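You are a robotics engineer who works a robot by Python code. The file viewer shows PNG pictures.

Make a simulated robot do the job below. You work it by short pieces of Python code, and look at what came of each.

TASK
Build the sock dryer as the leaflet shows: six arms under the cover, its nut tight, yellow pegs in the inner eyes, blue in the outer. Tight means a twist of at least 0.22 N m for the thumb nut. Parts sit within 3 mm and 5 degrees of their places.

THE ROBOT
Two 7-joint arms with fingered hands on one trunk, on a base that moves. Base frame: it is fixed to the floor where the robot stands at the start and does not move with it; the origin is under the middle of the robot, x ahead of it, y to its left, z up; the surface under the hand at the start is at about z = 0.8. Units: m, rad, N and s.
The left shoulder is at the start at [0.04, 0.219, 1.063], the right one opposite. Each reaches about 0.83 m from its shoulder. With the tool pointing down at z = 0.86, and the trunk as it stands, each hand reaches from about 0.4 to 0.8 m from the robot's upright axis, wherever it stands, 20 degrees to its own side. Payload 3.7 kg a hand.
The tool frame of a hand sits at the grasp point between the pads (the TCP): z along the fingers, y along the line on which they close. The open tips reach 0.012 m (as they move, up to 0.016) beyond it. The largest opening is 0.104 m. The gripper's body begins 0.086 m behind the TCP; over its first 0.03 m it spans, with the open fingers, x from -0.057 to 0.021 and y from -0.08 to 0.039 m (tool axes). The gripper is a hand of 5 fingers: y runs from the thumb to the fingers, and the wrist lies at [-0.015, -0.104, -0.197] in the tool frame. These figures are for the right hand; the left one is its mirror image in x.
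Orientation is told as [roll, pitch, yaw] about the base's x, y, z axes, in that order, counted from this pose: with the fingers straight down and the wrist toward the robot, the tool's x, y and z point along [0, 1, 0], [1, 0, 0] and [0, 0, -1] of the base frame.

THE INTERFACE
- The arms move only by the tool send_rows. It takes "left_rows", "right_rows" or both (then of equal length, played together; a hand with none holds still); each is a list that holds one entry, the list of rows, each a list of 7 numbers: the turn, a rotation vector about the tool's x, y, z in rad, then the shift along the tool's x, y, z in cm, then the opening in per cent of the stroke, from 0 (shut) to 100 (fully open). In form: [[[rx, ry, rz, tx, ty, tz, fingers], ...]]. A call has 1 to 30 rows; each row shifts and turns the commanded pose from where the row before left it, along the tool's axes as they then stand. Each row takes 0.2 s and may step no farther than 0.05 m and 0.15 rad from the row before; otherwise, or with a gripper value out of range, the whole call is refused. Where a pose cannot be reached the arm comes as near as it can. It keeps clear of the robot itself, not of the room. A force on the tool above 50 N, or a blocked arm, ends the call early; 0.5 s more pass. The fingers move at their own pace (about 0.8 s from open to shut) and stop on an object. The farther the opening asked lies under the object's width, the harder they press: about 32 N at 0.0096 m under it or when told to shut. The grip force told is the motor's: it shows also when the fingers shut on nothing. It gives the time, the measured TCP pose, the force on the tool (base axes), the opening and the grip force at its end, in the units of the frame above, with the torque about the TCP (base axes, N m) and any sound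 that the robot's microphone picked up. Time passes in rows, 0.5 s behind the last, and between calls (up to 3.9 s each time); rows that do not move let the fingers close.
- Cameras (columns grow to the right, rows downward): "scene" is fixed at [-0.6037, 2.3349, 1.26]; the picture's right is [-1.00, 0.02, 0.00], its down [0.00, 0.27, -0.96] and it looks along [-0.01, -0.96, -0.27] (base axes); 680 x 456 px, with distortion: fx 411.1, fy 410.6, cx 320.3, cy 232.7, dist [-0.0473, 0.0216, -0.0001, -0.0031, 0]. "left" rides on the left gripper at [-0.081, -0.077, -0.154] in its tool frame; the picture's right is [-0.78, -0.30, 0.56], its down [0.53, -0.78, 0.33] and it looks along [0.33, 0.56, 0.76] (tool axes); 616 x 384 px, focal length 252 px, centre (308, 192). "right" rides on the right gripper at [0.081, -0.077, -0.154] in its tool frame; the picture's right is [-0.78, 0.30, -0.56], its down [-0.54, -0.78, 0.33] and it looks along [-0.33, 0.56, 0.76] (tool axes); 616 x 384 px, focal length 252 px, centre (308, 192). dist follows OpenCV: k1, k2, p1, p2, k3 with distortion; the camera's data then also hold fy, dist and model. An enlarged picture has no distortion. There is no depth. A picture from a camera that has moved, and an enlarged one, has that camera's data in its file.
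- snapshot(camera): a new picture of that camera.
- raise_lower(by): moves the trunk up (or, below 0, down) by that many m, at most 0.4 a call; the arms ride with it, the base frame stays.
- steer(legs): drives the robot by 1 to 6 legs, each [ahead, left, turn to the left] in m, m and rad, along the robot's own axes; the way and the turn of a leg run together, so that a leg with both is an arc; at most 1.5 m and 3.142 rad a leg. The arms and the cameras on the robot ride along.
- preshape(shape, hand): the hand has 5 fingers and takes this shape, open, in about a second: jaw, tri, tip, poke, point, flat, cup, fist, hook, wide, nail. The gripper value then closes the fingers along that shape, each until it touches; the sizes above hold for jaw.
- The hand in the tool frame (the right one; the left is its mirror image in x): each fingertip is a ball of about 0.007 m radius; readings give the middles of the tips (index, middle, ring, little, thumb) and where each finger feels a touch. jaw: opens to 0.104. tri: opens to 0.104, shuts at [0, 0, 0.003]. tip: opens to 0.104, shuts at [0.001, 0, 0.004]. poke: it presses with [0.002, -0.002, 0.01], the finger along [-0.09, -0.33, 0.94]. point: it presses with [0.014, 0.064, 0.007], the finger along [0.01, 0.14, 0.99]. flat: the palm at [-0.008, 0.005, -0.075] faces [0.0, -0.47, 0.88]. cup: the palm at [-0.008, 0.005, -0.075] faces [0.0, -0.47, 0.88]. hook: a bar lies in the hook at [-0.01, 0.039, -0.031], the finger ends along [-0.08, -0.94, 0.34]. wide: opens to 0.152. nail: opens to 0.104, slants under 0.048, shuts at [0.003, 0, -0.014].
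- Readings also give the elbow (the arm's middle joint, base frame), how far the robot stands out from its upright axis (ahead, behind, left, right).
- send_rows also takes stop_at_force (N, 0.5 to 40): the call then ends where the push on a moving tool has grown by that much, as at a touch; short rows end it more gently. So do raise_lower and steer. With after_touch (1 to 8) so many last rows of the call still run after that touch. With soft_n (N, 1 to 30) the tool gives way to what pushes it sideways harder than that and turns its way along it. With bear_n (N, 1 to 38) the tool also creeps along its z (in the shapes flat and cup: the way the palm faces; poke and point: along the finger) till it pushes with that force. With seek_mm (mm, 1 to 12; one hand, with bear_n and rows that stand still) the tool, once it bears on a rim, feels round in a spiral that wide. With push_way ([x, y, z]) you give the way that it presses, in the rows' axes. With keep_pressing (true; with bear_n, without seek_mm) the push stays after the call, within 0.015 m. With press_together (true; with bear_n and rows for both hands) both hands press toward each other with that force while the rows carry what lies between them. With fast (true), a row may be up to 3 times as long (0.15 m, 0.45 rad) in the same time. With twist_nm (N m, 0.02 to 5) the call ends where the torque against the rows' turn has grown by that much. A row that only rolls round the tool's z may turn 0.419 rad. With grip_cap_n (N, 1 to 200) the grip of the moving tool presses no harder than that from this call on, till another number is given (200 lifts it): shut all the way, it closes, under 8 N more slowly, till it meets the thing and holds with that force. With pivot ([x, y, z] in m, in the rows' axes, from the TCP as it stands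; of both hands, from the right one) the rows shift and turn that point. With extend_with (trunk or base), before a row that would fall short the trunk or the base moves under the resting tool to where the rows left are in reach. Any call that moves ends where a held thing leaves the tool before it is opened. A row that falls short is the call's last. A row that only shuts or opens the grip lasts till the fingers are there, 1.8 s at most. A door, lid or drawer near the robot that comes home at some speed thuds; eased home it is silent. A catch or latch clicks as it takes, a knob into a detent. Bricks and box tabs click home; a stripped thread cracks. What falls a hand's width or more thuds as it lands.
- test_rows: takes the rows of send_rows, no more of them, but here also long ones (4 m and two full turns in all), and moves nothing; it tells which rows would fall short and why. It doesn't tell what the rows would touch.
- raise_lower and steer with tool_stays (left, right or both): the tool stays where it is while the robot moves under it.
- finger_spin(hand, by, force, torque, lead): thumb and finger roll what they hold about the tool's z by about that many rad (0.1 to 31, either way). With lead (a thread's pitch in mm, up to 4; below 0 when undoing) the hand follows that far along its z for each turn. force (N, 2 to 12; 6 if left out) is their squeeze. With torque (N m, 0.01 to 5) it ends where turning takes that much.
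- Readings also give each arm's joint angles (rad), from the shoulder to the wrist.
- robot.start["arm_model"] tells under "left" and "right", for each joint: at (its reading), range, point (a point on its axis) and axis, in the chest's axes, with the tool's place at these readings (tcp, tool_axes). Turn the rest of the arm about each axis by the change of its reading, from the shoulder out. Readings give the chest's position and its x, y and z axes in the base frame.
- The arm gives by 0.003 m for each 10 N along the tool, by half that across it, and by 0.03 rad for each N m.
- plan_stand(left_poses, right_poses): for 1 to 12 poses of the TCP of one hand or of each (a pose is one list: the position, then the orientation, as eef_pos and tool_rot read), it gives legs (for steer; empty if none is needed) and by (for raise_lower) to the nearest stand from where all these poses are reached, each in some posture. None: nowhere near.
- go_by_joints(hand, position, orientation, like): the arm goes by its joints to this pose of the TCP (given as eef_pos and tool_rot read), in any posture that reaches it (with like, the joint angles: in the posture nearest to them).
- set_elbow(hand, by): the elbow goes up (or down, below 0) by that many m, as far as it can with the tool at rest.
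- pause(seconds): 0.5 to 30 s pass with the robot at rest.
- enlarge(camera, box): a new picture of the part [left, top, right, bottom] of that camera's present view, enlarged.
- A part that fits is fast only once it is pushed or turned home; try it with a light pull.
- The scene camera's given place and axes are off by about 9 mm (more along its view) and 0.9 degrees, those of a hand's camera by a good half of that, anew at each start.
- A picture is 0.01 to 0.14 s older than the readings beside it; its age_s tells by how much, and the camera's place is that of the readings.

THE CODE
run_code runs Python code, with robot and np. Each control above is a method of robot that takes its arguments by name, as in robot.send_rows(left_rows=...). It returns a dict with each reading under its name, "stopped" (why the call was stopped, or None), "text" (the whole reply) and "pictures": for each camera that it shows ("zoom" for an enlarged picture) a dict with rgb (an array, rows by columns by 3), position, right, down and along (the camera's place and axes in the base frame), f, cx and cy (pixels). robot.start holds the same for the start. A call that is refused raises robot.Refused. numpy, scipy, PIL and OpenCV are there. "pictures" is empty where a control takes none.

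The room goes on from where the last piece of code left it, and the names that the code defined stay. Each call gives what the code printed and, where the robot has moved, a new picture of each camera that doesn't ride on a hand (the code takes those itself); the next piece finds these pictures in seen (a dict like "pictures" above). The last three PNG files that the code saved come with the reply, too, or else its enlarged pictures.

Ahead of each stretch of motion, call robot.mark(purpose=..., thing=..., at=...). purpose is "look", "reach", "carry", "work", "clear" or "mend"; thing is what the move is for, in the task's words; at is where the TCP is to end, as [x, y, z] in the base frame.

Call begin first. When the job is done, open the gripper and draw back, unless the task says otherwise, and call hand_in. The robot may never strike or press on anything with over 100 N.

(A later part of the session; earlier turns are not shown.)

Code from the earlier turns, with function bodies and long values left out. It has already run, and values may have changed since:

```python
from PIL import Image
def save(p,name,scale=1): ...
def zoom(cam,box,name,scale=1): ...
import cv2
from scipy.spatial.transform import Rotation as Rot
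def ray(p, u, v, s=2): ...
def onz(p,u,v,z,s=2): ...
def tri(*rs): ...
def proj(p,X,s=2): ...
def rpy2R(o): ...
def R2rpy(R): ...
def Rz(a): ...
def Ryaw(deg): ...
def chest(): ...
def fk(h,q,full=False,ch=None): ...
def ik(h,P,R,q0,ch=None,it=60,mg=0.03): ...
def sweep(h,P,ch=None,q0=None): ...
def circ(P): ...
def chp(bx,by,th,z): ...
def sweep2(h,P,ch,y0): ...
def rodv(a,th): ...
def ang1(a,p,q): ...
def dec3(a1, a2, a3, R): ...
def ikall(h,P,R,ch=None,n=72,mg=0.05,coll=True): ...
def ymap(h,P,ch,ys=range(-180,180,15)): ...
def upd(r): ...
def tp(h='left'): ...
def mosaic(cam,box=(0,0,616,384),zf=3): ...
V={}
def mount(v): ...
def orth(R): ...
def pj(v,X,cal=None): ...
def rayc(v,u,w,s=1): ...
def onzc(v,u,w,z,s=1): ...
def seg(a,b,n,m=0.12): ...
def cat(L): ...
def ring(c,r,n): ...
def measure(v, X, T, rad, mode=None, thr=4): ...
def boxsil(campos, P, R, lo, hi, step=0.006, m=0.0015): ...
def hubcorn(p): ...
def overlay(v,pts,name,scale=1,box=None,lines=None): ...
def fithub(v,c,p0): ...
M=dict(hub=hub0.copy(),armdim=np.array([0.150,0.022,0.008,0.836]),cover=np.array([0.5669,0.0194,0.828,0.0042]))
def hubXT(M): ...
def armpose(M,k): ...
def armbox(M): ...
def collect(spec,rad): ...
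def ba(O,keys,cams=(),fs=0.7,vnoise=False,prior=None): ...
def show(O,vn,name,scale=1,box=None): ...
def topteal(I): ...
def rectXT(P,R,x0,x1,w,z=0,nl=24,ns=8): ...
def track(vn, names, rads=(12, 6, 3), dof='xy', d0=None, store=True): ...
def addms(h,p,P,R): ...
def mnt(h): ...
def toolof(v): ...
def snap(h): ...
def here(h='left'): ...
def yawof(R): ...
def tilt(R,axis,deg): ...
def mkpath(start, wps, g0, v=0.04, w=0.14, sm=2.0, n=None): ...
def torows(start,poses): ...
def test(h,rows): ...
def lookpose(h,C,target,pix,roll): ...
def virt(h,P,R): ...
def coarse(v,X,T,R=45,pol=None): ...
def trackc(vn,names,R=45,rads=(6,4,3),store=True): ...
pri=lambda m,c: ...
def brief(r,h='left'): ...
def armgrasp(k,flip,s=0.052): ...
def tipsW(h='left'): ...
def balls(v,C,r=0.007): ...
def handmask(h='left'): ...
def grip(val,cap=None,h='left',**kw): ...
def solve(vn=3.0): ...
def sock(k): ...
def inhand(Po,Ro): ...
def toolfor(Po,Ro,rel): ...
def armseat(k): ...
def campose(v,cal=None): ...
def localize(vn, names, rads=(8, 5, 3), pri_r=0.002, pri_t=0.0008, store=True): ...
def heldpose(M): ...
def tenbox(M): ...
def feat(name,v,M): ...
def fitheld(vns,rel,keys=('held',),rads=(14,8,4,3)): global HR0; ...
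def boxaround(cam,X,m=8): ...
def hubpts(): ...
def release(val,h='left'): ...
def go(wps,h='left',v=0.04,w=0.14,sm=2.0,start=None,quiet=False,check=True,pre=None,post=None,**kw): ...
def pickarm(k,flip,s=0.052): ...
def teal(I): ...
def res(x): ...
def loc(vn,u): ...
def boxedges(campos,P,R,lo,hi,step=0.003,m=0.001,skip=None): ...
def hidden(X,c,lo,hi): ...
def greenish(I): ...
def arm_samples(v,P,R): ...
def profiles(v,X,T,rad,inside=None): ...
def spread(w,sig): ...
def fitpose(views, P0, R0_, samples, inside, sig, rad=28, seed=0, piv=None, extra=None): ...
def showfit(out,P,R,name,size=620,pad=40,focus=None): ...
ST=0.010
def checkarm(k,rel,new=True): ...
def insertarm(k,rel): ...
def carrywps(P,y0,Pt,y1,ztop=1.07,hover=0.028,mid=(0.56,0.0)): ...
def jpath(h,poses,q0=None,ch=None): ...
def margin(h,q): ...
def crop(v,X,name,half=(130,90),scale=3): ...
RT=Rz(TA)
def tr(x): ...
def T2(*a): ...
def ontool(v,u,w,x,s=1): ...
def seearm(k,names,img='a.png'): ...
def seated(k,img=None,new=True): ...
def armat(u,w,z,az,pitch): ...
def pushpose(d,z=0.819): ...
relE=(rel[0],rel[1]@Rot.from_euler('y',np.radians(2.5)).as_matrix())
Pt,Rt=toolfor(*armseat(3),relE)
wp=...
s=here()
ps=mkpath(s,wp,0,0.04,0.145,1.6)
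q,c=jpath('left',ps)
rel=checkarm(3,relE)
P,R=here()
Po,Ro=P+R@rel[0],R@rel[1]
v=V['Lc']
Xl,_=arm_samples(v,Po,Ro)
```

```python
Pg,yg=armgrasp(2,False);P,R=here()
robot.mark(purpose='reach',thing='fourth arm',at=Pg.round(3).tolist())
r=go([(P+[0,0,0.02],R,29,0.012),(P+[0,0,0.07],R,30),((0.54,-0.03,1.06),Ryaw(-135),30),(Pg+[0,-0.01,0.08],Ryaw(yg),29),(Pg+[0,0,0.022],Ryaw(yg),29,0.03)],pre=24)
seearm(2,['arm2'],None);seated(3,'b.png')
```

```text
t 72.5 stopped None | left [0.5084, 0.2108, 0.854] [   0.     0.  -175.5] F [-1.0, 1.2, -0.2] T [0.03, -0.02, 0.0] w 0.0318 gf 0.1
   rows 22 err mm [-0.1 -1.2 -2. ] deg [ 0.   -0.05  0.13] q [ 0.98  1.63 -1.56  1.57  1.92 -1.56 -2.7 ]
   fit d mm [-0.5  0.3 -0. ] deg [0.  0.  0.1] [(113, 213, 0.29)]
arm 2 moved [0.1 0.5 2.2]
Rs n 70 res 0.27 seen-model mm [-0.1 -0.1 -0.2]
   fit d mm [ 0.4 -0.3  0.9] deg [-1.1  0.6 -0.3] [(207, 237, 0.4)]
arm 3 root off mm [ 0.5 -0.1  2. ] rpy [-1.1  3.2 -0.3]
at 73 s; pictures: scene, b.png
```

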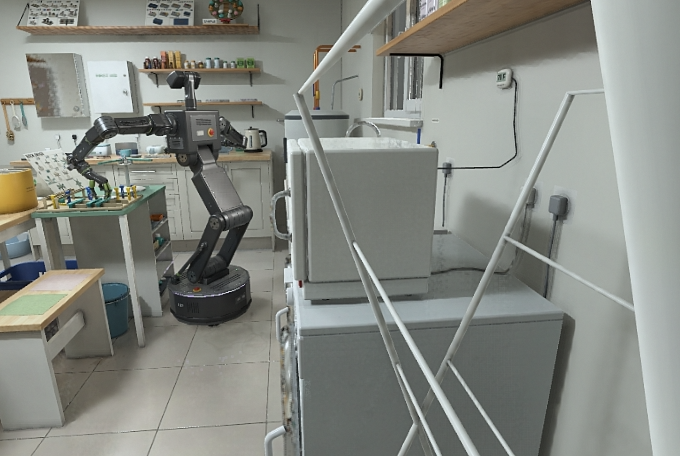

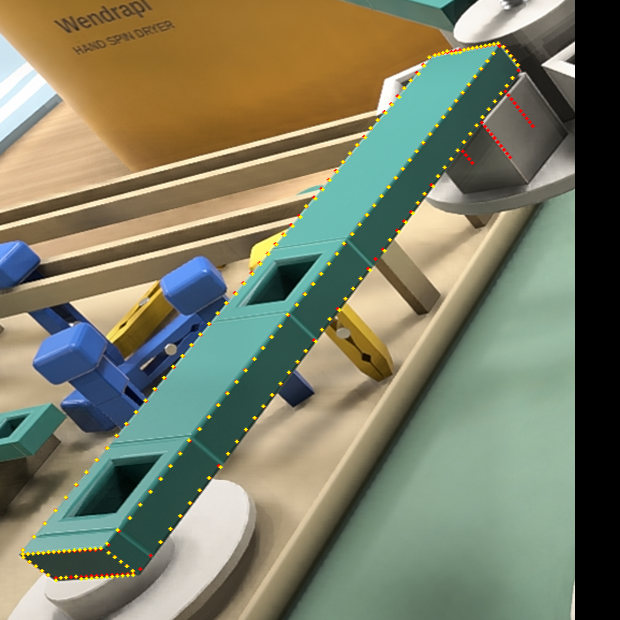

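```python
for vn in('L2','R0','R1','L3h','R2h'):localize(vn,['hub'],(5,3))
hc=M['hub'][:2]
def axis_z(v,u,w,s=1):
    o,d=rayc(v,u,w,s);t=((hc-o[:2])@d[:2])/(d[:2]@d[:2]);return (o+t*d).round(4)
print('stud top',axis_z(V['R2h'],303,133,1.5),axis_z(V['L3h'],186,69,1.5),tri(rayc(V['R2h'],303,133,1.5),rayc(V['L3h'],186,69,1.5),rayc(V['L2'],363,295,1.4)))
M['rings']=np.array([0.018,1.0022,0.0495,0.974,0.1025,0.812,0.003,1.036])
def ringf(i,n):return lambda M:ring(np.r_[M['hub'][:2],M['rings'][2*i+1]],M['rings'][2*i],n)
feat1=feat
def feat(name,v,M):
    if name.startswith('ring'):return ringf(int(name[4]),[40,60,80,12][int(name[4])]),None
    return feat1(name,v,M)
for rad in(9,6,4,3):
    O=collect({'L2':['ring0','ring1','ring2','ring3'],'L7':['ring0','ring1','ring3'],'R2h':['ring0','ring1'],'L3h':['ring0','ring1'],'R1':['ring0','ring1','ring2','ring3'],'R0':['ring0','ring2']},rad);R_,_=ba(O,['rings'],fs=0.8)
print(M['rings'],[float(np.median(np.abs(r)).round(2)) for r in R_])
show(O,'L2','a.png',1);show(O,'R2h','b.png',1.3)
```

```text
L2 n 120 res 0.13 seen-model mm [ 0.2 -0.2 -0. ]
R0 n 112 res 0.14 seen-model mm [-0.1  0.   0.1]
R1 n 120 res 0.13 seen-model mm [ 0.4  0.3 -0. ]
L3h n 112 res 0.29 seen-model mm [-0.2 -0.1  0.3]
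R2h n 111 res 0.21 seen-model mm [-0.4 -0.1 -0.1]
stud top [ 0.5784 -0.2809  1.0334] [ 0.5781 -0.2808  1.0337] (array([ 0.5784, -0.281 ,  1.0336]), array([0.0002, 0.0003, 0.0004]))
[0.0179 1.0026 0.048  0.9739 0.0999 0.8093 0.003  1.0349] [0.17, 0.45, 1.23, 0.1, 0.54, 0.4, 0.64, 0.15, 1.16, 0.3, 1.0, 0.14, 0.62, 0.16, 0.26, 0.25, 0.41]
at 73 s; pictures: a.png, b.png
```

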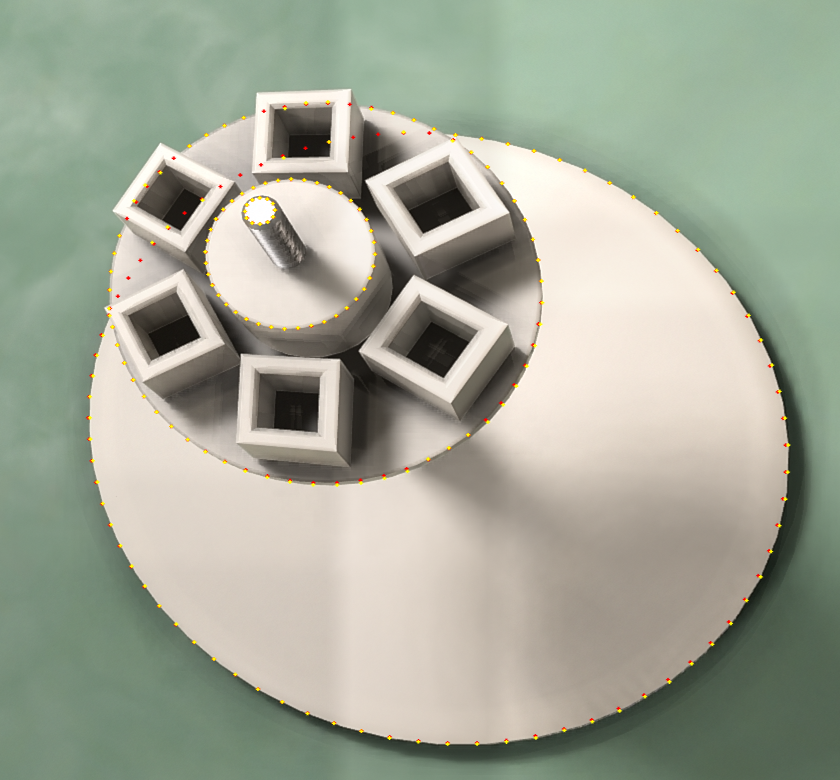

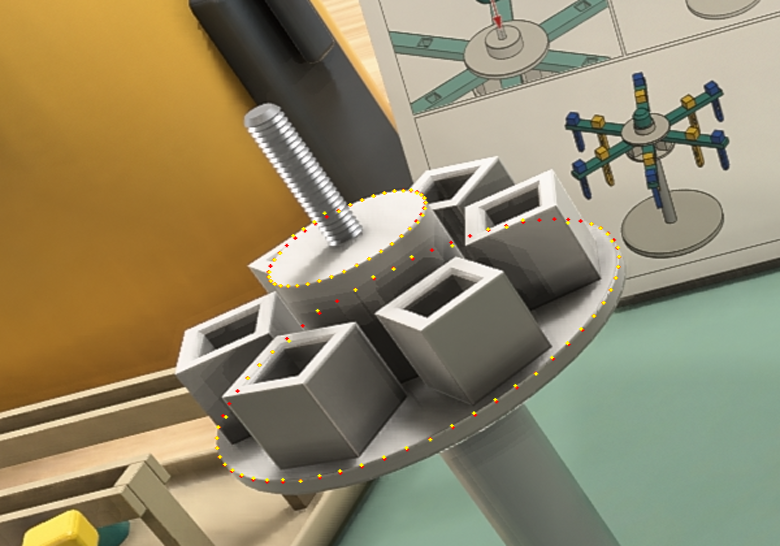

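```python
MOUNTED={-1,1,3};COVER=False
def hub_samples(v,P,R):
    cp=campose(v)[0];c=R.T@(cp-P);h=M['hub'];X=[];T=[]
    for k in range(6):
        Rk=Rz(h[3]+k*np.pi/3);lo=np.array([0.0225,-.0105,-0.020]);hi=np.array([0.0435,.0105,0])
        U,t,_=boxedges(c,np.zeros(3),Rk,lo,hi,step=0.007,m=0.002,skip=lambda k,u:k!=2 and u[2]==0);X.append((lo+U*(hi-lo))@Rk.T);T.append(t@Rk.T)
    for r_,z,n in((0.0179,1.0026,40),(0.048,0.9739,70),(0.0999,0.8095,60),(0.003,1.0345,8)):
        x,t=ring([0,0,z-h[2]],r_,n);X.append(x);T.append(t)
    X=np.concatenate(X);T=np.concatenate(T);ok=np.ones(len(X),bool)
    for k in range(6):
        Rk=Rz(h[3]+k*np.pi/3);ok&=~hidden(X@Rk,c@Rk,[0.0228,-.0102,-0.020],[0.0432,.0102,-0.0003])
        if k in{m%6 for m in MOUNTED}:ok&=~hidden(X@Rk,c@Rk,[0.022,-.0125,-0.001],[0.174,.0125,0.011])&~((np.abs((X@Rk)[:,1])<0.012)&((X@Rk)[:,0]>0.02)&(np.abs(X[:,2])<1e-4))
    for r_,z in[(0.0175,0.0082),(0.0175,0.0),(0.0175,-0.008),(0.0475,-0.0205)]+([(0.051,0.0125),(0.021,0.024)] if COVER else []):
        t=(z-X[:,2])/(c[2]-X[:,2]);ok&=~((t>0)&(np.linalg.norm((X+(c-X)*t[:,None])[:,:2],axis=1)<r_))
    return X[ok],T[ok]
def whiteish(I):return I.min(-1)>45
def loc2(vn,sig=(.0012,.0012,.001,.003,.003,.003),img=None):
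    v=V[vn];v.pop('fix',None);v['frozen']=False;P0=M['hub'][:3].copy()
    P,R,out=fitpose([v],P0,np.eye(3),hub_samples,None,sig,rad=20)
    if img:showfit(out,P,R,img)
    p,Rc=campose(v);p2=P0+R.T@(p-P);R2=R.T@Rc;v['fix']=np.r_[Rot.from_matrix(v['Rg'].T@R2).as_rotvec(),v['Rg'].T@(p2-v['position'])];v['frozen']=True
def checkarm(k,rel,new=True):
    P,R=here();Po=P+R@rel[0];Ro=R@rel[1];X=np.r_[hubpts(),[Po,Po+Ro@[0.15,0.01,0],Po+Ro@[0.15,-0.01,-0.01]]]
    if new:V['Lc']=mosaic('left',boxaround('left',X,25),4);V['Rc']=mosaic('right',boxaround('right',X),6)
    loc2('Lc');loc2('Rc',(.0008,.0008,.0008,.002,.002,.002))
    Po,Ro,out=fitpose([V['Lc'],V['Rc']],Po,Ro,arm_samples,greenish,[.002,.002,.0015,.035,.025,.02],piv=[0.05,0,0])
    c,ph=sock(k);Rs=Rz(ph)
    print('tenon foot - socket (radial,across,up) mm',(Rs.T@(Po+Ro@[ST,0,-0.027]-c)*1000).round(2),'roll,pitch,yaw',np.degrees(Rot.from_matrix(Rs.T@Ro).as_rotvec()).round(2))
    out=[(v,np.r_[Xl,(hub_samples(v,M['hub'][:3],np.eye(3))[0]+M['hub'][:3]-Po)@Ro],m,o) for v,Xl,m,o in out]
    showfit(out,Po,Ro,'a.png',700,70,focus=[[-0.04,.02,-.03],[-0.04,-.02,-.03],[.05,.011,0],[.05,-.011,0],[.01,0,-.045]])
    return inhand(Po,Ro)
def pickarm(k,flip,s=0.052,op=29):
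    Pg,yg=armgrasp(k,flip,s);Pg[2]=0.8330;assert np.linalg.norm(here()[0]-Pg)<0.04
    r=go([(Pg+[0,0,0.013],Ryaw(yg),op,0.01),(Pg,Ryaw(yg),op)],v=0.012,sm=1,post=0,grip_cap_n=16);print(r['left_fingertips'])
    assert 0.015<r['left_grip_width']<0.023
    rel=inhand(*armpose(M,k));rel[0][1]=-0.0005;return rel,yg
def carryarm(k,rel,yg,y1,mid=(0.58,0.0),ztop=1.075):
    Pt,Rt=toolfor(*armseat(k),rel);P,R=here();print(Pt,yawof(Rt),y1)
    wp=carrywps(P,yg,Pt,y1,ztop,0.030,mid);wp[-1]=(wp[-1][0],Rt,None,0.025);wp[-2]=(wp[-2][0],Rt,None)
    robot.mark(purpose='carry',thing='arm',at=Pt.round(3).tolist())
    return go(wp,w=0.145,sm=1.8)
rel,yg=pickarm(2,False)
r=carryarm(0,rel,yg,-93.3,ztop=1.06)
rel=checkarm(0,rel)
```

```text
t 74.9 stopped None | left [0.509, 0.2126, 0.8338] [   0.1    0.  -175.6] F [-0.5, -1.2, -0.4] T [0.0, 0.02, 0.01] w 0.0179 gf 15.8
   rows 4 err mm [ 1.5 -1.2  1.6] deg [-0.04  0.04  0.03] q [ 0.95  1.59 -1.59  1.53  1.92 -1.51 -2.73]
[[-0.0081, 0.0158, 0.0041], [0.0088, 0.0153, 0.0038], [0.0245, -0.0085, -0.061], [0.0359, -0.0075, -0.0668], [-0.0001, -0.0163, 0.0027]]
[ 0.6545 -0.2857  1.0036] -93.30151938574762 -93.3
t 79.6 stopped None | left [0.6507, -0.2854, 1.0349] [  0.2   0.1 -93.4] F [-1.0, 0.3, -0.1] T [-0.05, 0.02, 0.03] w 0.0173 gf 16.1
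   rows 21 err mm [-2.6 -0.3  0.2] deg [-0.02 -0.2  -0.24] q [ 1.42  0.76 -1.26  1.42  1.73 -1.17 -0.51]
   fit d mm [ 1.6 -0.1 -0.9] deg [ 0.1 -0.  -0.1] [(212, 256, 0.33)]
   fit d mm [0.2 0.6 0.5] deg [0. 0. 0.] [(140, 222, 0.54)]
   fit d mm [0.9 0.  1.7] deg [1.6 1.9 0.2] [(129, 226, 0.4), (156, 245, 0.25)]
tenon foot - socket (radial,across,up) mm [-2.46  0.36 14.09] roll,pitch,yaw [ 1.61  1.65 -0.02]
at 80 s; pictures: scene, a.png
```

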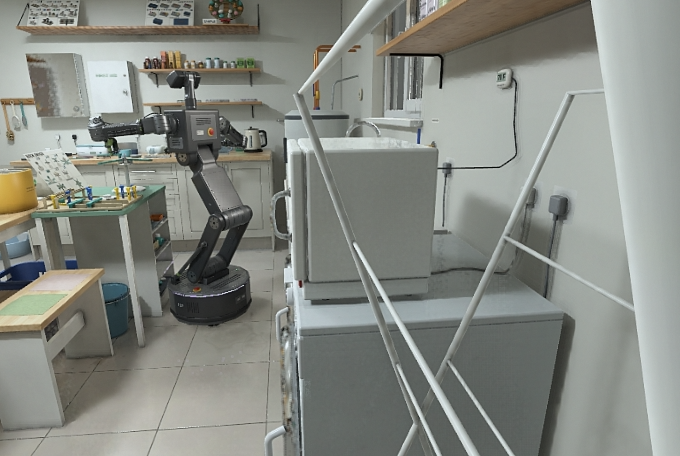

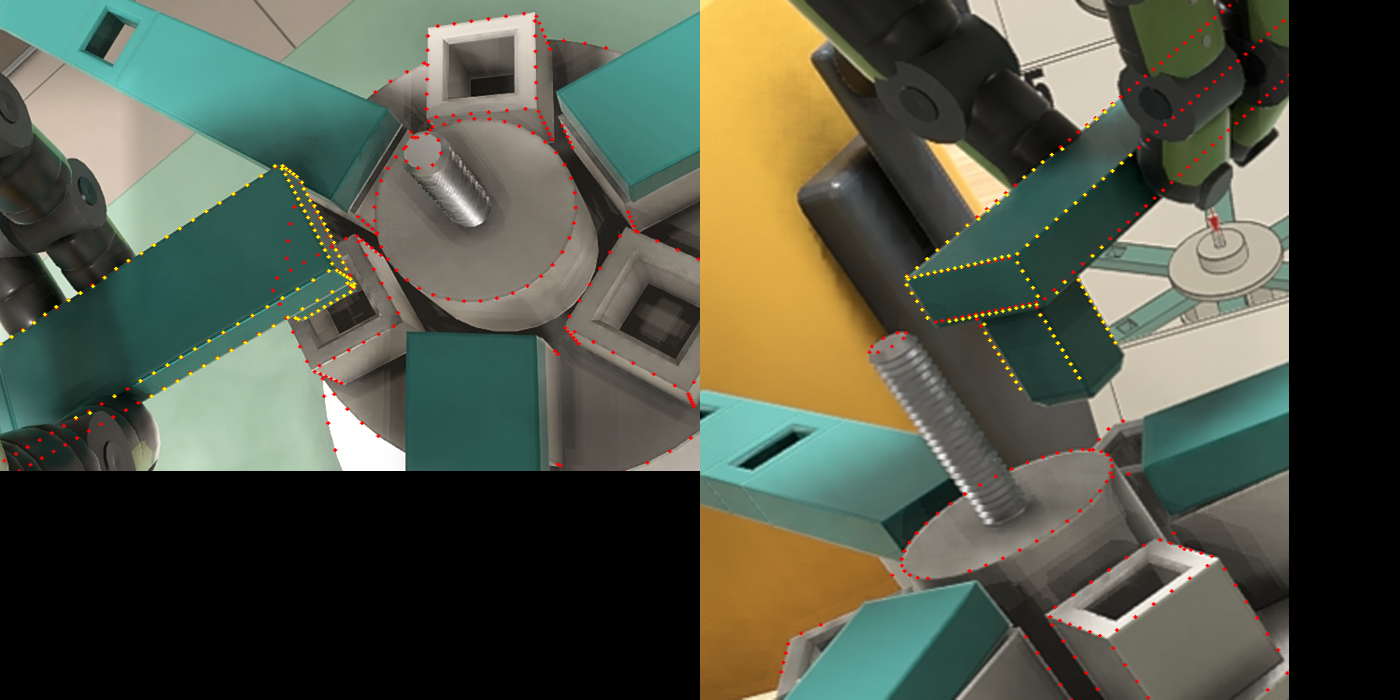

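```python
d=insertarm(0,rel)
V['Lc']=mosaic('left',(280,150,500,340),4);save(V['Lc'],'a.png',0.8)
```

```text
t 82.1 stopped None | left [0.6542, -0.2843, 1.0015] [  1.9  -1.7 -93.6] F [1.2, -1.8, 2.0] T [0.0, 0.01, 0.03] w 0.0174 gf 15.7
   rows 8 err mm [0.5 0.6 0.1] deg [0.12 0.18 0.11] q [ 1.34  0.78 -1.26  1.44  1.69 -1.08 -0.55]
   height over seat mm -0.2
at 82 s; pictures: scene, a.png
```

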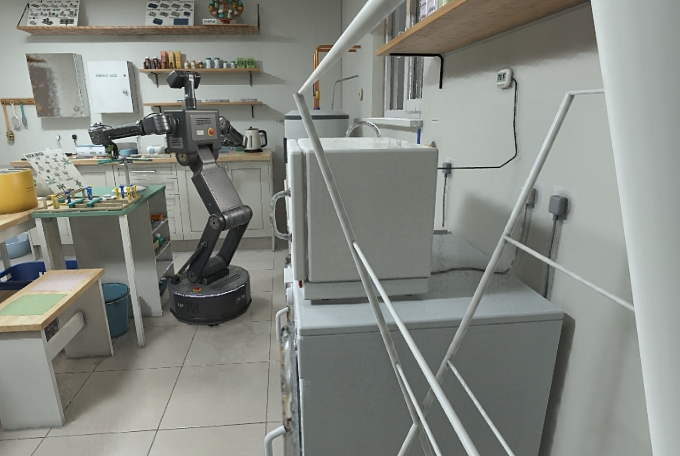

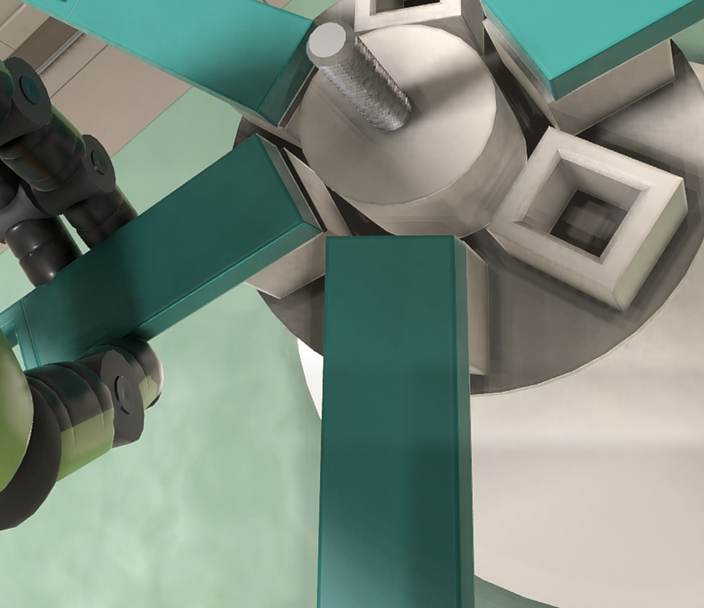

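```python
MOUNTED.add(0)
Pg,yg=armgrasp(3,True);P,R=here()
robot.mark(purpose='reach',thing='fifth arm',at=Pg.round(3).tolist())
r=go([(P+[0,0,0.02],R,30,0.015),(P+[0,0,0.055],R,30),((0.62,-0.03,1.045),Ryaw(-45),30),(Pg+[0.005,-0.01,0.08],Ryaw(yg),29),(Pg+[0,0,0.022],Ryaw(yg),29,0.03)],pre=27)
def seated(k,img=None,new=True):
    Po,Ro=armseat(k);X=np.r_[hubpts(),[Po+Ro@[0.15,0.012,0],Po+Ro@[0.15,-0.012,-0.015]]]
    if new:V['Rs']=mosaic('right',boxaround('right',X),6);loc2('Rs',(.0008,.0008,.0008,.002,.002,.002))
    R1=Ro@Rot.from_rotvec([0,0.0 if COVER else 0.05,0]).as_matrix()
    P,R,out=fitpose([V['Rs']],Po+[0,0,0 if COVER else 0.0015],R1,arm_samples,greenish,[.0003,.0003,.002,.02,.02,.02],piv=[0.01,0,-0.008])
    print('arm',k,'root off mm',(Ro.T@(P-Po)*1000).round(1),'rpy',np.degrees(Rot.from_matrix(Ro.T@R).as_rotvec()).round(1))
    if img:showfit(out,P,R,img)
    return P,R
seearm(3,['arm3'],'a.png');seated(0);
```

```text
t 88.0 stopped None | left [0.5535, 0.2175, 0.8541] [-0.3 -0.3  4.1] F [0.0, 0.9, 0.0] T [0.0, -0.03, 0.02] w 0.0308 gf 0.1
   rows 21 err mm [ 0.1  1.4 -1.3] deg [-0.46 -0.28 -0.12] q [ 1.46  2.12 -2.12  2.08  0.54 -0.56  1.18]
   fit d mm [ 0.   1.3 -0. ] deg [-0. -0. -0.] [(141, 200, 0.2)]
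arm 3 moved [ 1.3  0.1 -0. ]
   fit d mm [ 0.2 -0.4 -1.6] deg [ 0.  -0.1  0. ] [(138, 217, 0.48)]
   fit d mm [ 0.1 -0.2  0.4] deg [ 0.5  0.3 -0.5] [(175, 245, 0.36)]
arm 0 root off mm [ 0.1 -0.2  2. ] rpy [ 0.5  3.2 -0.5]
at 88 s; pictures: scene, a.png
```

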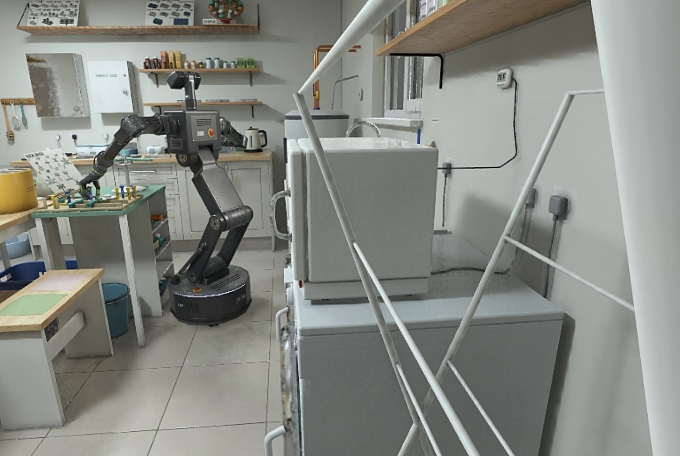

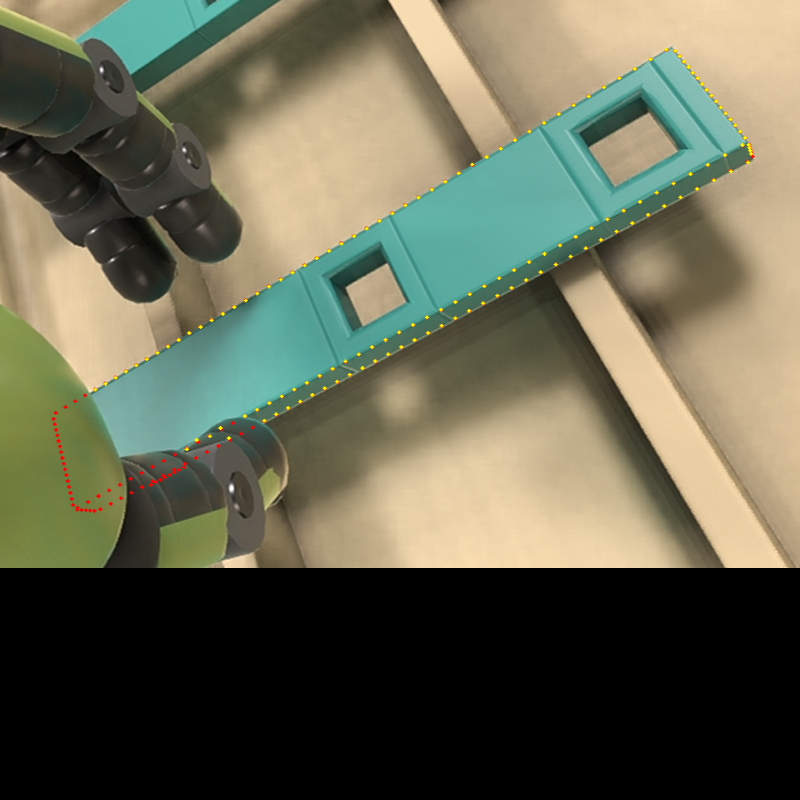

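```python
rel,yg=pickarm(3,True)
r=carryarm(-2,rel,yg,-33.3,mid=(0.63,-0.02),ztop=1.085)
rel=checkarm(-2,rel)
```

```text
t 90.3 stopped None | left [0.5545, 0.2151, 0.8317] [0.2 0.2 4.2] F [0.7, -0.7, 1.3] T [0.03, 0.02, 0.01] w 0.0171 gf 16.2
   rows 4 err mm [-0.6 -1.5 -1.4] deg [ 0.01  0.23 -0.11] q [ 1.53  2.08 -2.23  2.04  0.46 -0.56  1.25]
[[-0.0079, 0.0144, 0.005], [0.0089, 0.0138, 0.0038], [0.0254, -0.007, -0.0604], [0.0366, -0.008, -0.0662], [0.0002, -0.0176, 0.003]]
[ 0.5367 -0.3449  1.0005] -33.43590575732246 -33.3
t 96.2 stopped None | left [0.5385, -0.3452, 1.0273] [  0.2   0.2 -33.2] F [-0.1, 0.6, 0.1] T [-0.06, 0.02, -0.01] w 0.016 gf 15.8
   rows 24 err mm [ 1.7  0.9 -2.5] deg [ 0.23 -0.04  0.13] q [ 1.39  0.52 -1.31  1.95  0.87 -1.61  1.25]
   fit d mm [ 0.6  0.6 -0.3] deg [ 0.   0.2 -0. ] [(79, 218, 0.22)]
   fit d mm [-0.9  0.9  0.3] deg [ 0.1 -0.  -0. ] [(98, 216, 0.53)]
   fit d mm [ 0.8 -0.8 -0.3] deg [-2.  -1.1  0.2] [(124, 205, 0.47), (150, 227, 0.48)]
tenon foot - socket (radial,across,up) mm [-0.5  -1.18  7.63] roll,pitch,yaw [-2.07 -0.89  0.37]
at 96 s; pictures: scene, a.png
```

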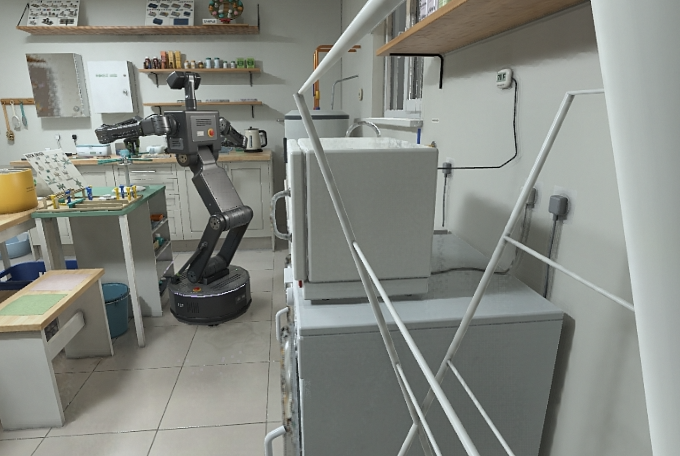

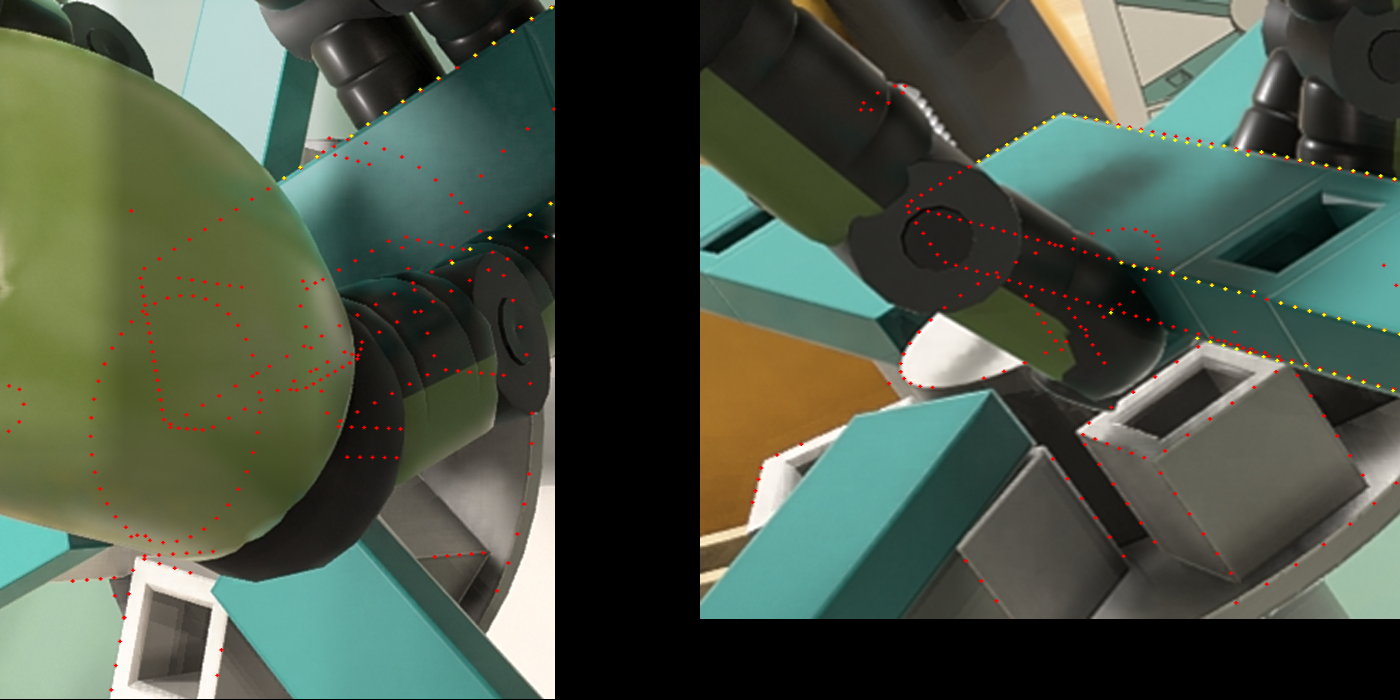

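```python
d=insertarm(-2,rel)
V['Rc']=mosaic('right',boxaround('right',hubpts(),25),6);save(V['Rc'],'a.png',1.0)
```

```text
t 98.0 stopped None | left [0.54, -0.3462, 1.0014] [  1.1  -1.4 -33.7] F [-0.8, 0.2, 0.3] T [0.0, -0.02, 0.02] w 0.016 gf 15.5
   rows 7 err mm [ 1.1 -2.4  1.3] deg [ 0.25  0.38 -0.08] q [ 1.34  0.52 -1.35  1.96  0.77 -1.58  1.27]
   height over seat mm 1.0
at 98 s; pictures: scene, a.png
```

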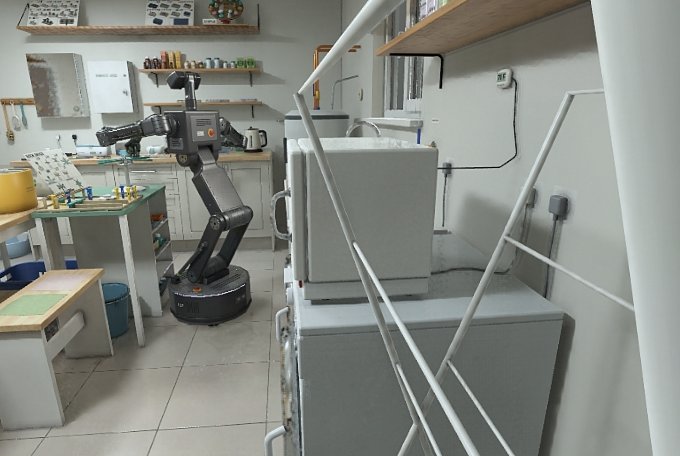

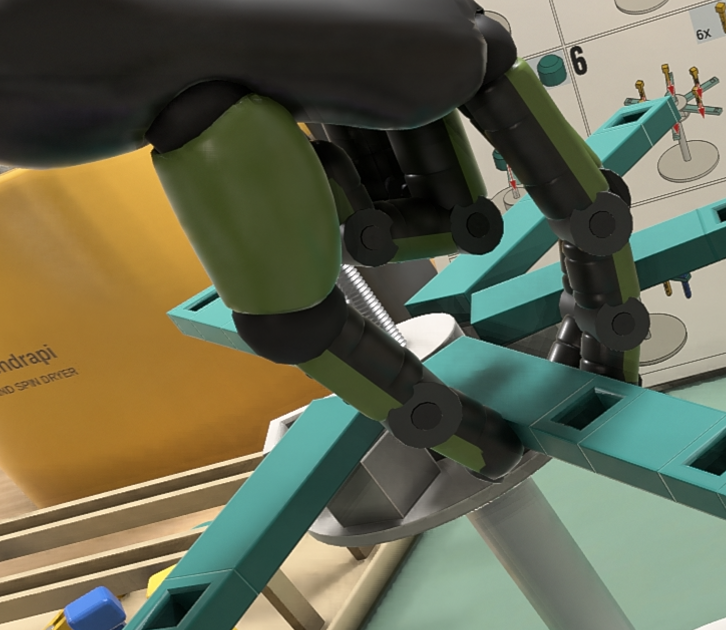

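```python
MOUNTED.add(-2)
Pg,yg=armgrasp(5,True);P,R=here();Rg_=tilt(Ryaw(yg),RT[:,1],-6);print(Rg_[:,2])
Pg=Pg+RT@[-0.0015,0,0];Pg[2]=0.833
robot.mark(purpose='reach',thing='sixth arm',at=Pg.round(3).tolist())
r=go([(P+[0,0,0.02],R,30,0.015),(P+[0,0,0.075],R,30),((0.62,-0.05,1.07),Ryaw(-18),29),(Pg+[-0.005,-0.005,0.09],Rg_,27),(Pg+[0,0,0.024],Rg_,27,0.03)],pre=27)
seearm(5,['arm5'],None);seated(-2);print(r['left_fingertips'])
z=zoom('scene',[45,180,85,212],'a.png',1.6)
V['Lp']=mosaic('left',(200,60,480,300),3);save(V['Lp'],'b.png',1)
```

```text
[ 0.1042  0.008  -0.9945]
t 104.5 stopped None | left [0.6431, 0.2232, 0.8539] [-0.4 -6.4  4.8] F [0.1, 0.5, -0.3] T [0.01, 0.0, 0.02] w 0.0282 gf 0.1
   rows 24 err mm [-1.2  0.9 -3.6] deg [-0.25 -0.46  0.33] q [ 1.3   1.87 -2.    1.85  0.34 -0.46  1.53]
   fit d mm [-1.   0.4 -0. ] deg [-0. -0. -2.] [(141, 207, 0.2)]
arm 5 moved [  2.9   1.2 -35.4]
   fit d mm [ 1.5 -0.4  0.7] deg [ 0.   0.1 -0.1] [(96, 164, 0.5)]
   fit d mm [0.4 0.2 0.7] deg [0.2 0.5 0.1] [(195, 223, 0.3)]
arm -2 root off mm [0.5 0.2 2.3] rpy [0.2 3.4 0.1]
[[-0.009, 0.0212, 0.0047], [0.0081, 0.0215, 0.0044], [0.025, -0.0063, -0.0549], [0.0372, -0.0077, -0.0626], [0.0005, -0.0229, 0.0029]]
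at 105 s; pictures: scene, a.png, b.png
```

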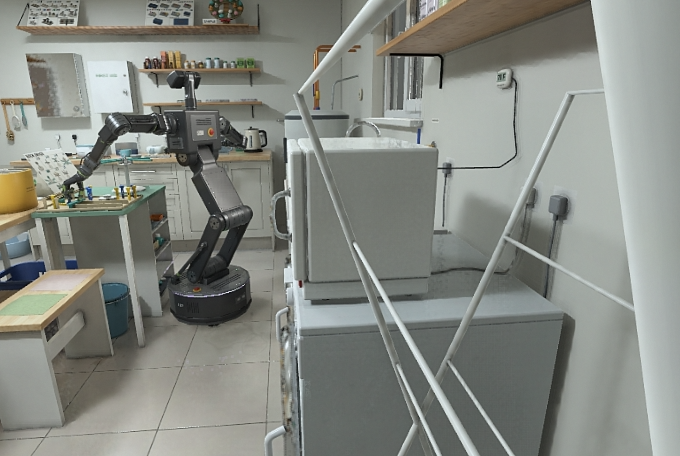

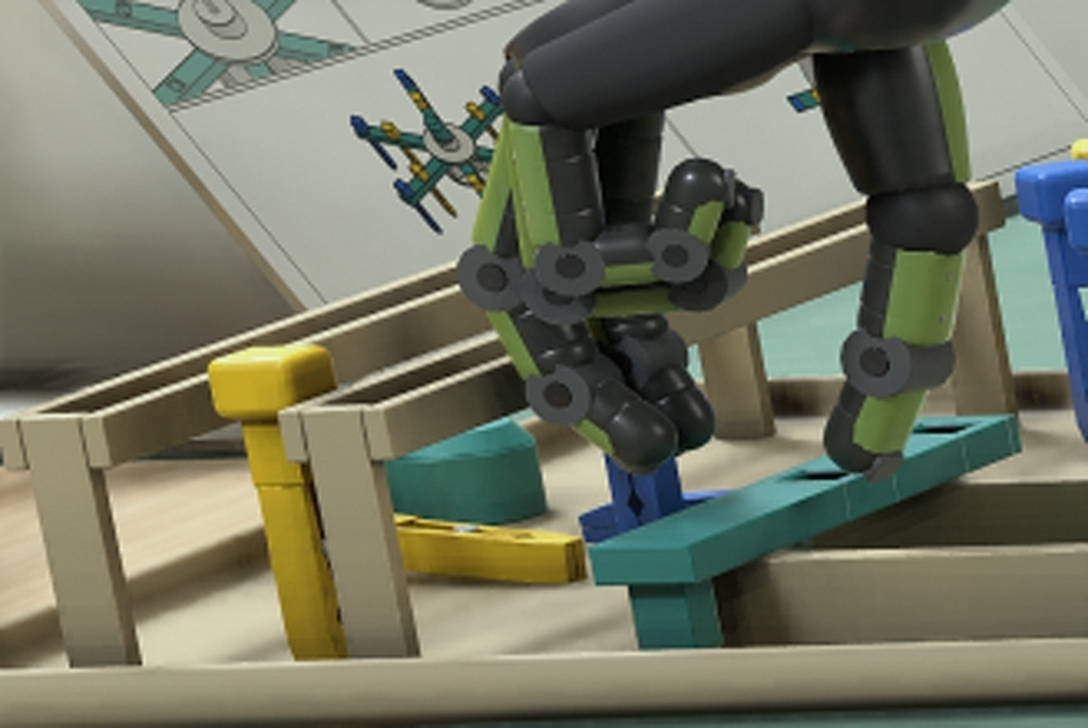

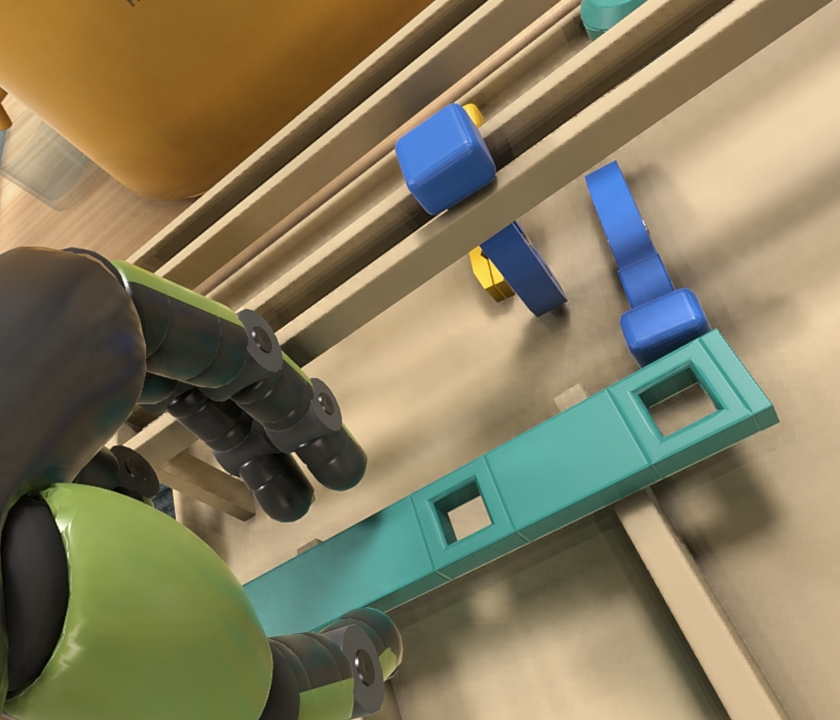

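```python
Pg,yg=armgrasp(5,True);Rg_=tilt(Ryaw(yg),RT[:,1],-6.5);Pg=Pg+RT@[-0.002,0,0];Pg[2]=0.8332
r=go([(Pg+[0,0,0.014],Rg_,26,0.006),(Pg,Rg_,26)],v=0.006,sm=1,stop_at_force=4)
assert abs(here()[0][2]-Pg[2])<0.003
r=grip(0,16)
rel=inhand(*armpose(M,5));rel[0][1]=-0.0005
V['Lp']=mosaic('left',(250,60,560,330),3)
P,R=here();Po,Ro,out=fitpose([V['Lp']],P+R@rel[0],R@rel[1],arm_samples,greenish,[.002,.002,.0005,.05,.01,.02],piv=[0.05,0,-0.004]);showfit(out,Po,Ro,'a.png',800,60);rel=inhand(Po,Ro);print(rel[0])
```

```text
t 106.2 stopped stopped in row 5 (left hand): the force on the tool changed by as much as was asked; the commanded pose now lies on the row's line, as far along as the tool got | left [0.643, 0.2229, 0.8357] [-0.1 -6.6  2.2] F [-0.8, -0.7, 1.0] T [0.05, -0.04, -0.04] w 0.0268 gf 0.0
    stopped in row 5 (left hand): the force on the tool changed by as much as was asked; the commanded pose now lies on the row's line, as far along as the tool got
   rows 5 err mm [0.  0.4 2.3] deg [-0.24  0.02 -0.08] q [ 1.34  1.84 -2.09  1.8   0.24 -0.4   1.6 ]
t 107.5 stopped None | left [0.6432, 0.2224, 0.8353] [ 0.  -6.4  2.2] F [-0.3, 0.9, -0.3] T [0.04, 0.03, -0.01] w 0.0175 gf 15.8
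   tips [[-0.0083, 0.0155, 0.0044], [0.009, 0.0153, 0.0044], [0.0252, -0.0064, -0.0613], [0.0361, -0.0068, -0.0667], [0.0006, -0.0161, 0.0031]]
   fit d mm [-1.5  0.3 -0.3] deg [ 0.2 -0.4  2.5] [(115, 210, 0.12)]
[ 0.0552 -0.0025  0.0019]
at 108 s; pictures: scene, a.png
```

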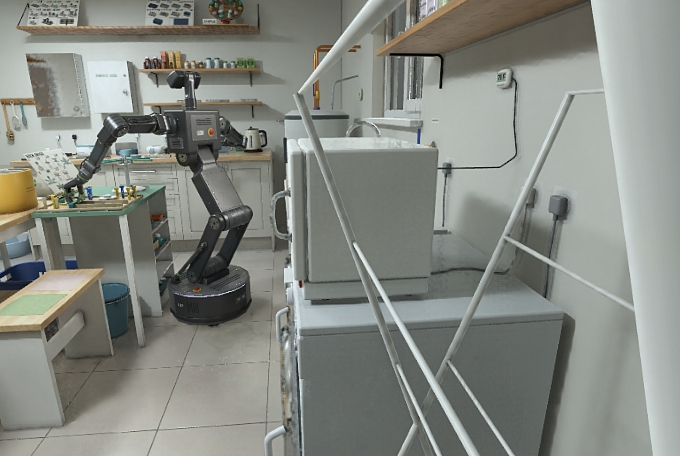

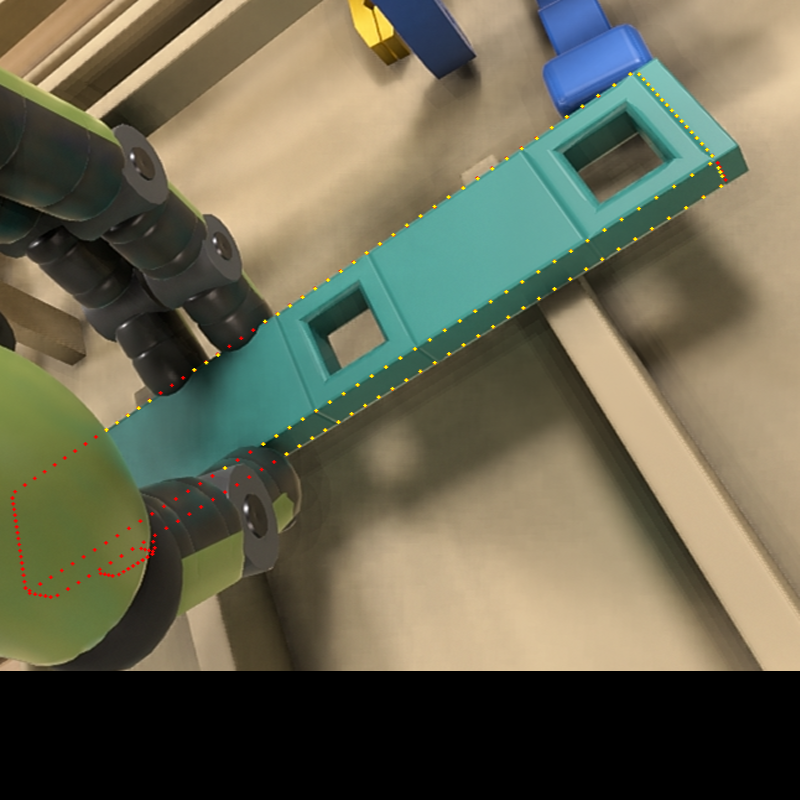

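```python
rel=(rel[0]+rel[1]@[0.0048,0,0],rel[1])
P,R=here();robot.mark(purpose='carry',thing='sixth arm',at=[0.545,-0.214,1.003])
r=go([(P+RT@[-0.004,0,0.03],R,None)],v=0.015,sm=1.5)
V['Lp']=mosaic('left',(280,60,560,300),5)
P,R=here();Po,Ro,out=fitpose([V['Lp']],P+R@rel[0],R@rel[1],arm_samples,greenish,[.001,.002,.001,.05,.02,.02],piv=[0.05,0,-0.004]);showfit(out,Po,Ro,'a.png',800,60);rel=inhand(Po,Ro);print(rel[0])
# top face, rectified at 0.05 mm a pixel
def rectify(v,Po,Ro,x0,x1,y0,y1,res,z=0):
    xs=np.arange(x0,x1,res)+res/2;ys=np.arange(y1,y0,-res)-res/2;G=np.stack(np.meshgrid(xs,ys),-1).reshape(-1,2)
    u=pj(v,Po+np.c_[G,np.full(len(G),z)]@Ro.T).reshape(len(ys),len(xs),2).astype(np.float32)-0.5
    return cv2.remap(v['rgb'],u[...,0],u[...,1],cv2.INTER_CUBIC)
Image.fromarray(rectify(V['Lp'],Po,Ro,0.06,0.16,-0.015,0.015,0.0001)).save('b.png')
```

```text
t 108.7 stopped None | left [0.6404, 0.2234, 0.8662] [ 0.5 -6.4  2.3] F [0.1, -1.1, -0.1] T [-0.02, -0.03, -0.02] w 0.0175 gf 15.8
   rows 4 err mm [1.2 0.5 2.2] deg [ 0.55 -0.04  0.  ] q [ 1.23  1.9  -1.92  1.87  0.4  -0.43  1.44]
   fit d mm [-1.2 -0.7  0.9] deg [-0.8  0.1  0.1] [(120, 210, 0.27)]
[ 0.0516 -0.0029  0.0008]
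at 109 s; pictures: scene, a.png, b.png
```

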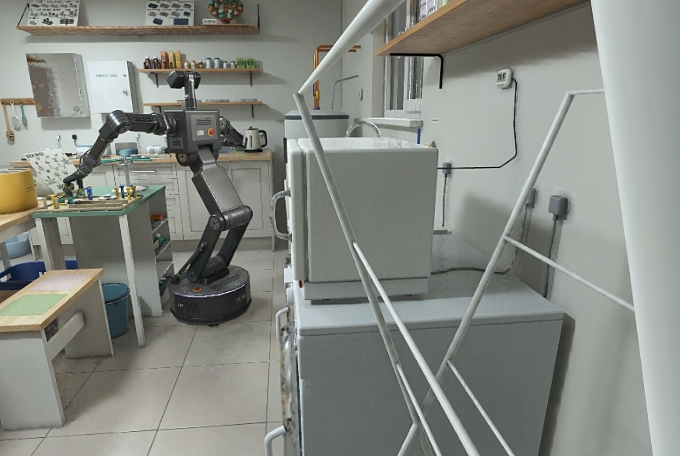

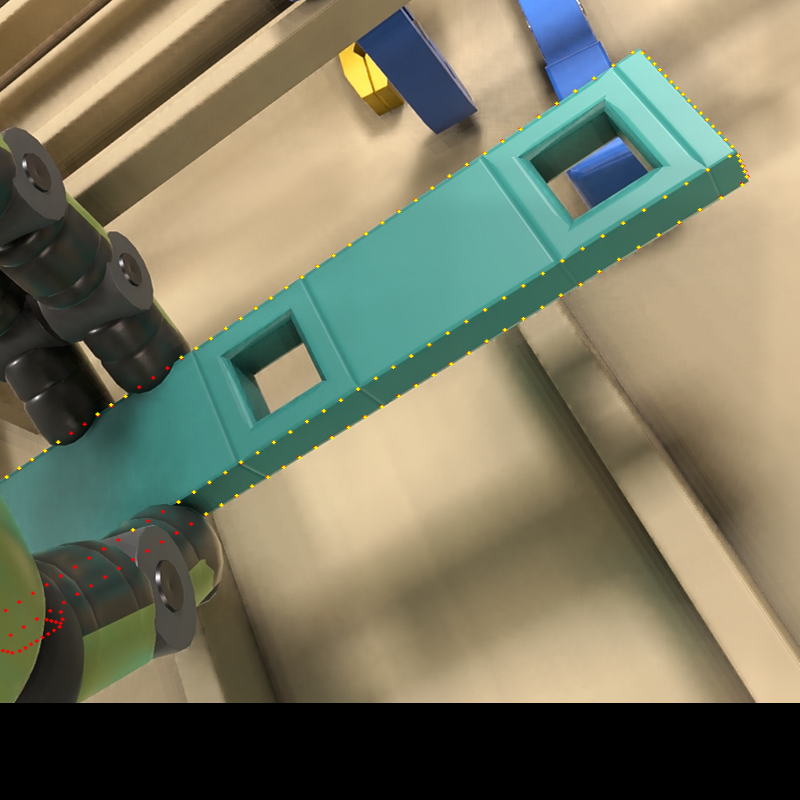

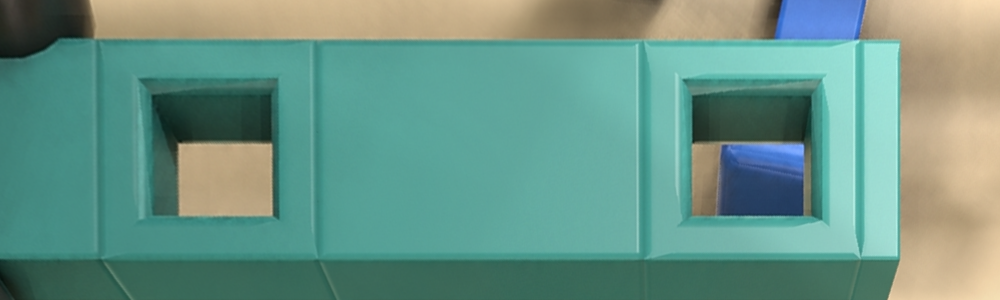

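```python
EYE=(0.0807,0.135)
arm_samples0=arm_samples
def arm_samples(v,P,R):
    X,T=arm_samples0(v,P,R);L=[(X,T)]
    for e in EYE:
        a=0.0062;C=[(e-a,-a,-.0012),(e-a,a,-.0012),(e+a,a,-.0012),(e+a,-a,-.0012)];L+=[seg(C[i],C[(i+1)%4],5,0.15) for i in range(4)]
    return cat(L)
Pt,Rt=toolfor(*armseat(2),rel);P,R=here();print(Pt,np.degrees(R2rpy(Rt)))
wp=[(P+[-0.015,0,0.06],R,None,0.03),((0.63,0.14,1.0),Ryaw(-40),None),((0.59,-0.05,1.06),Ryaw(-110),None),(np.r_[Pt[:2],1.06],Rt,None),(Pt+[0,0,0.031],Rt,None,0.025)]
r=go(wp,w=0.145,sm=1.8)
rel=checkarm(2,rel)
```

```text
[ 0.5445 -0.2142  1.0032] [   0.2086   -6.8457 -156.0432]
t 115.1 stopped None | left [0.5434, -0.2122, 1.0349] [   0.2   -7.1 -155.7] F [-0.3, 0.2, -0.8] T [-0.02, -0.04, -0.01] w 0.0171 gf 15.5
   rows 25 err mm [-2.1  2.9  1. ] deg [-0.1   0.16  0.26] q [ 1.25  0.76 -1.06  1.47  2.09 -1.75 -1.4 ]
   fit d mm [-0.7  1.2  0. ] deg [ 0.1 -0.1  0.1] [(93, 198, 0.28)]
   fit d mm [-0.   1.4  0.2] deg [ 0.  0. -0.] [(94, 164, 0.44)]
   fit d mm [-2.   0.8 -2.1] deg [ 1.5  0.6 -2.4] [(158, 249, 0.36), (201, 285, 0.57)]
tenon foot - socket (radial,across,up) mm [ 1.22  3.61 11.41] roll,pitch,yaw [ 1.64  0.64 -2.14]
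at 115 s; pictures: scene, a.png
```

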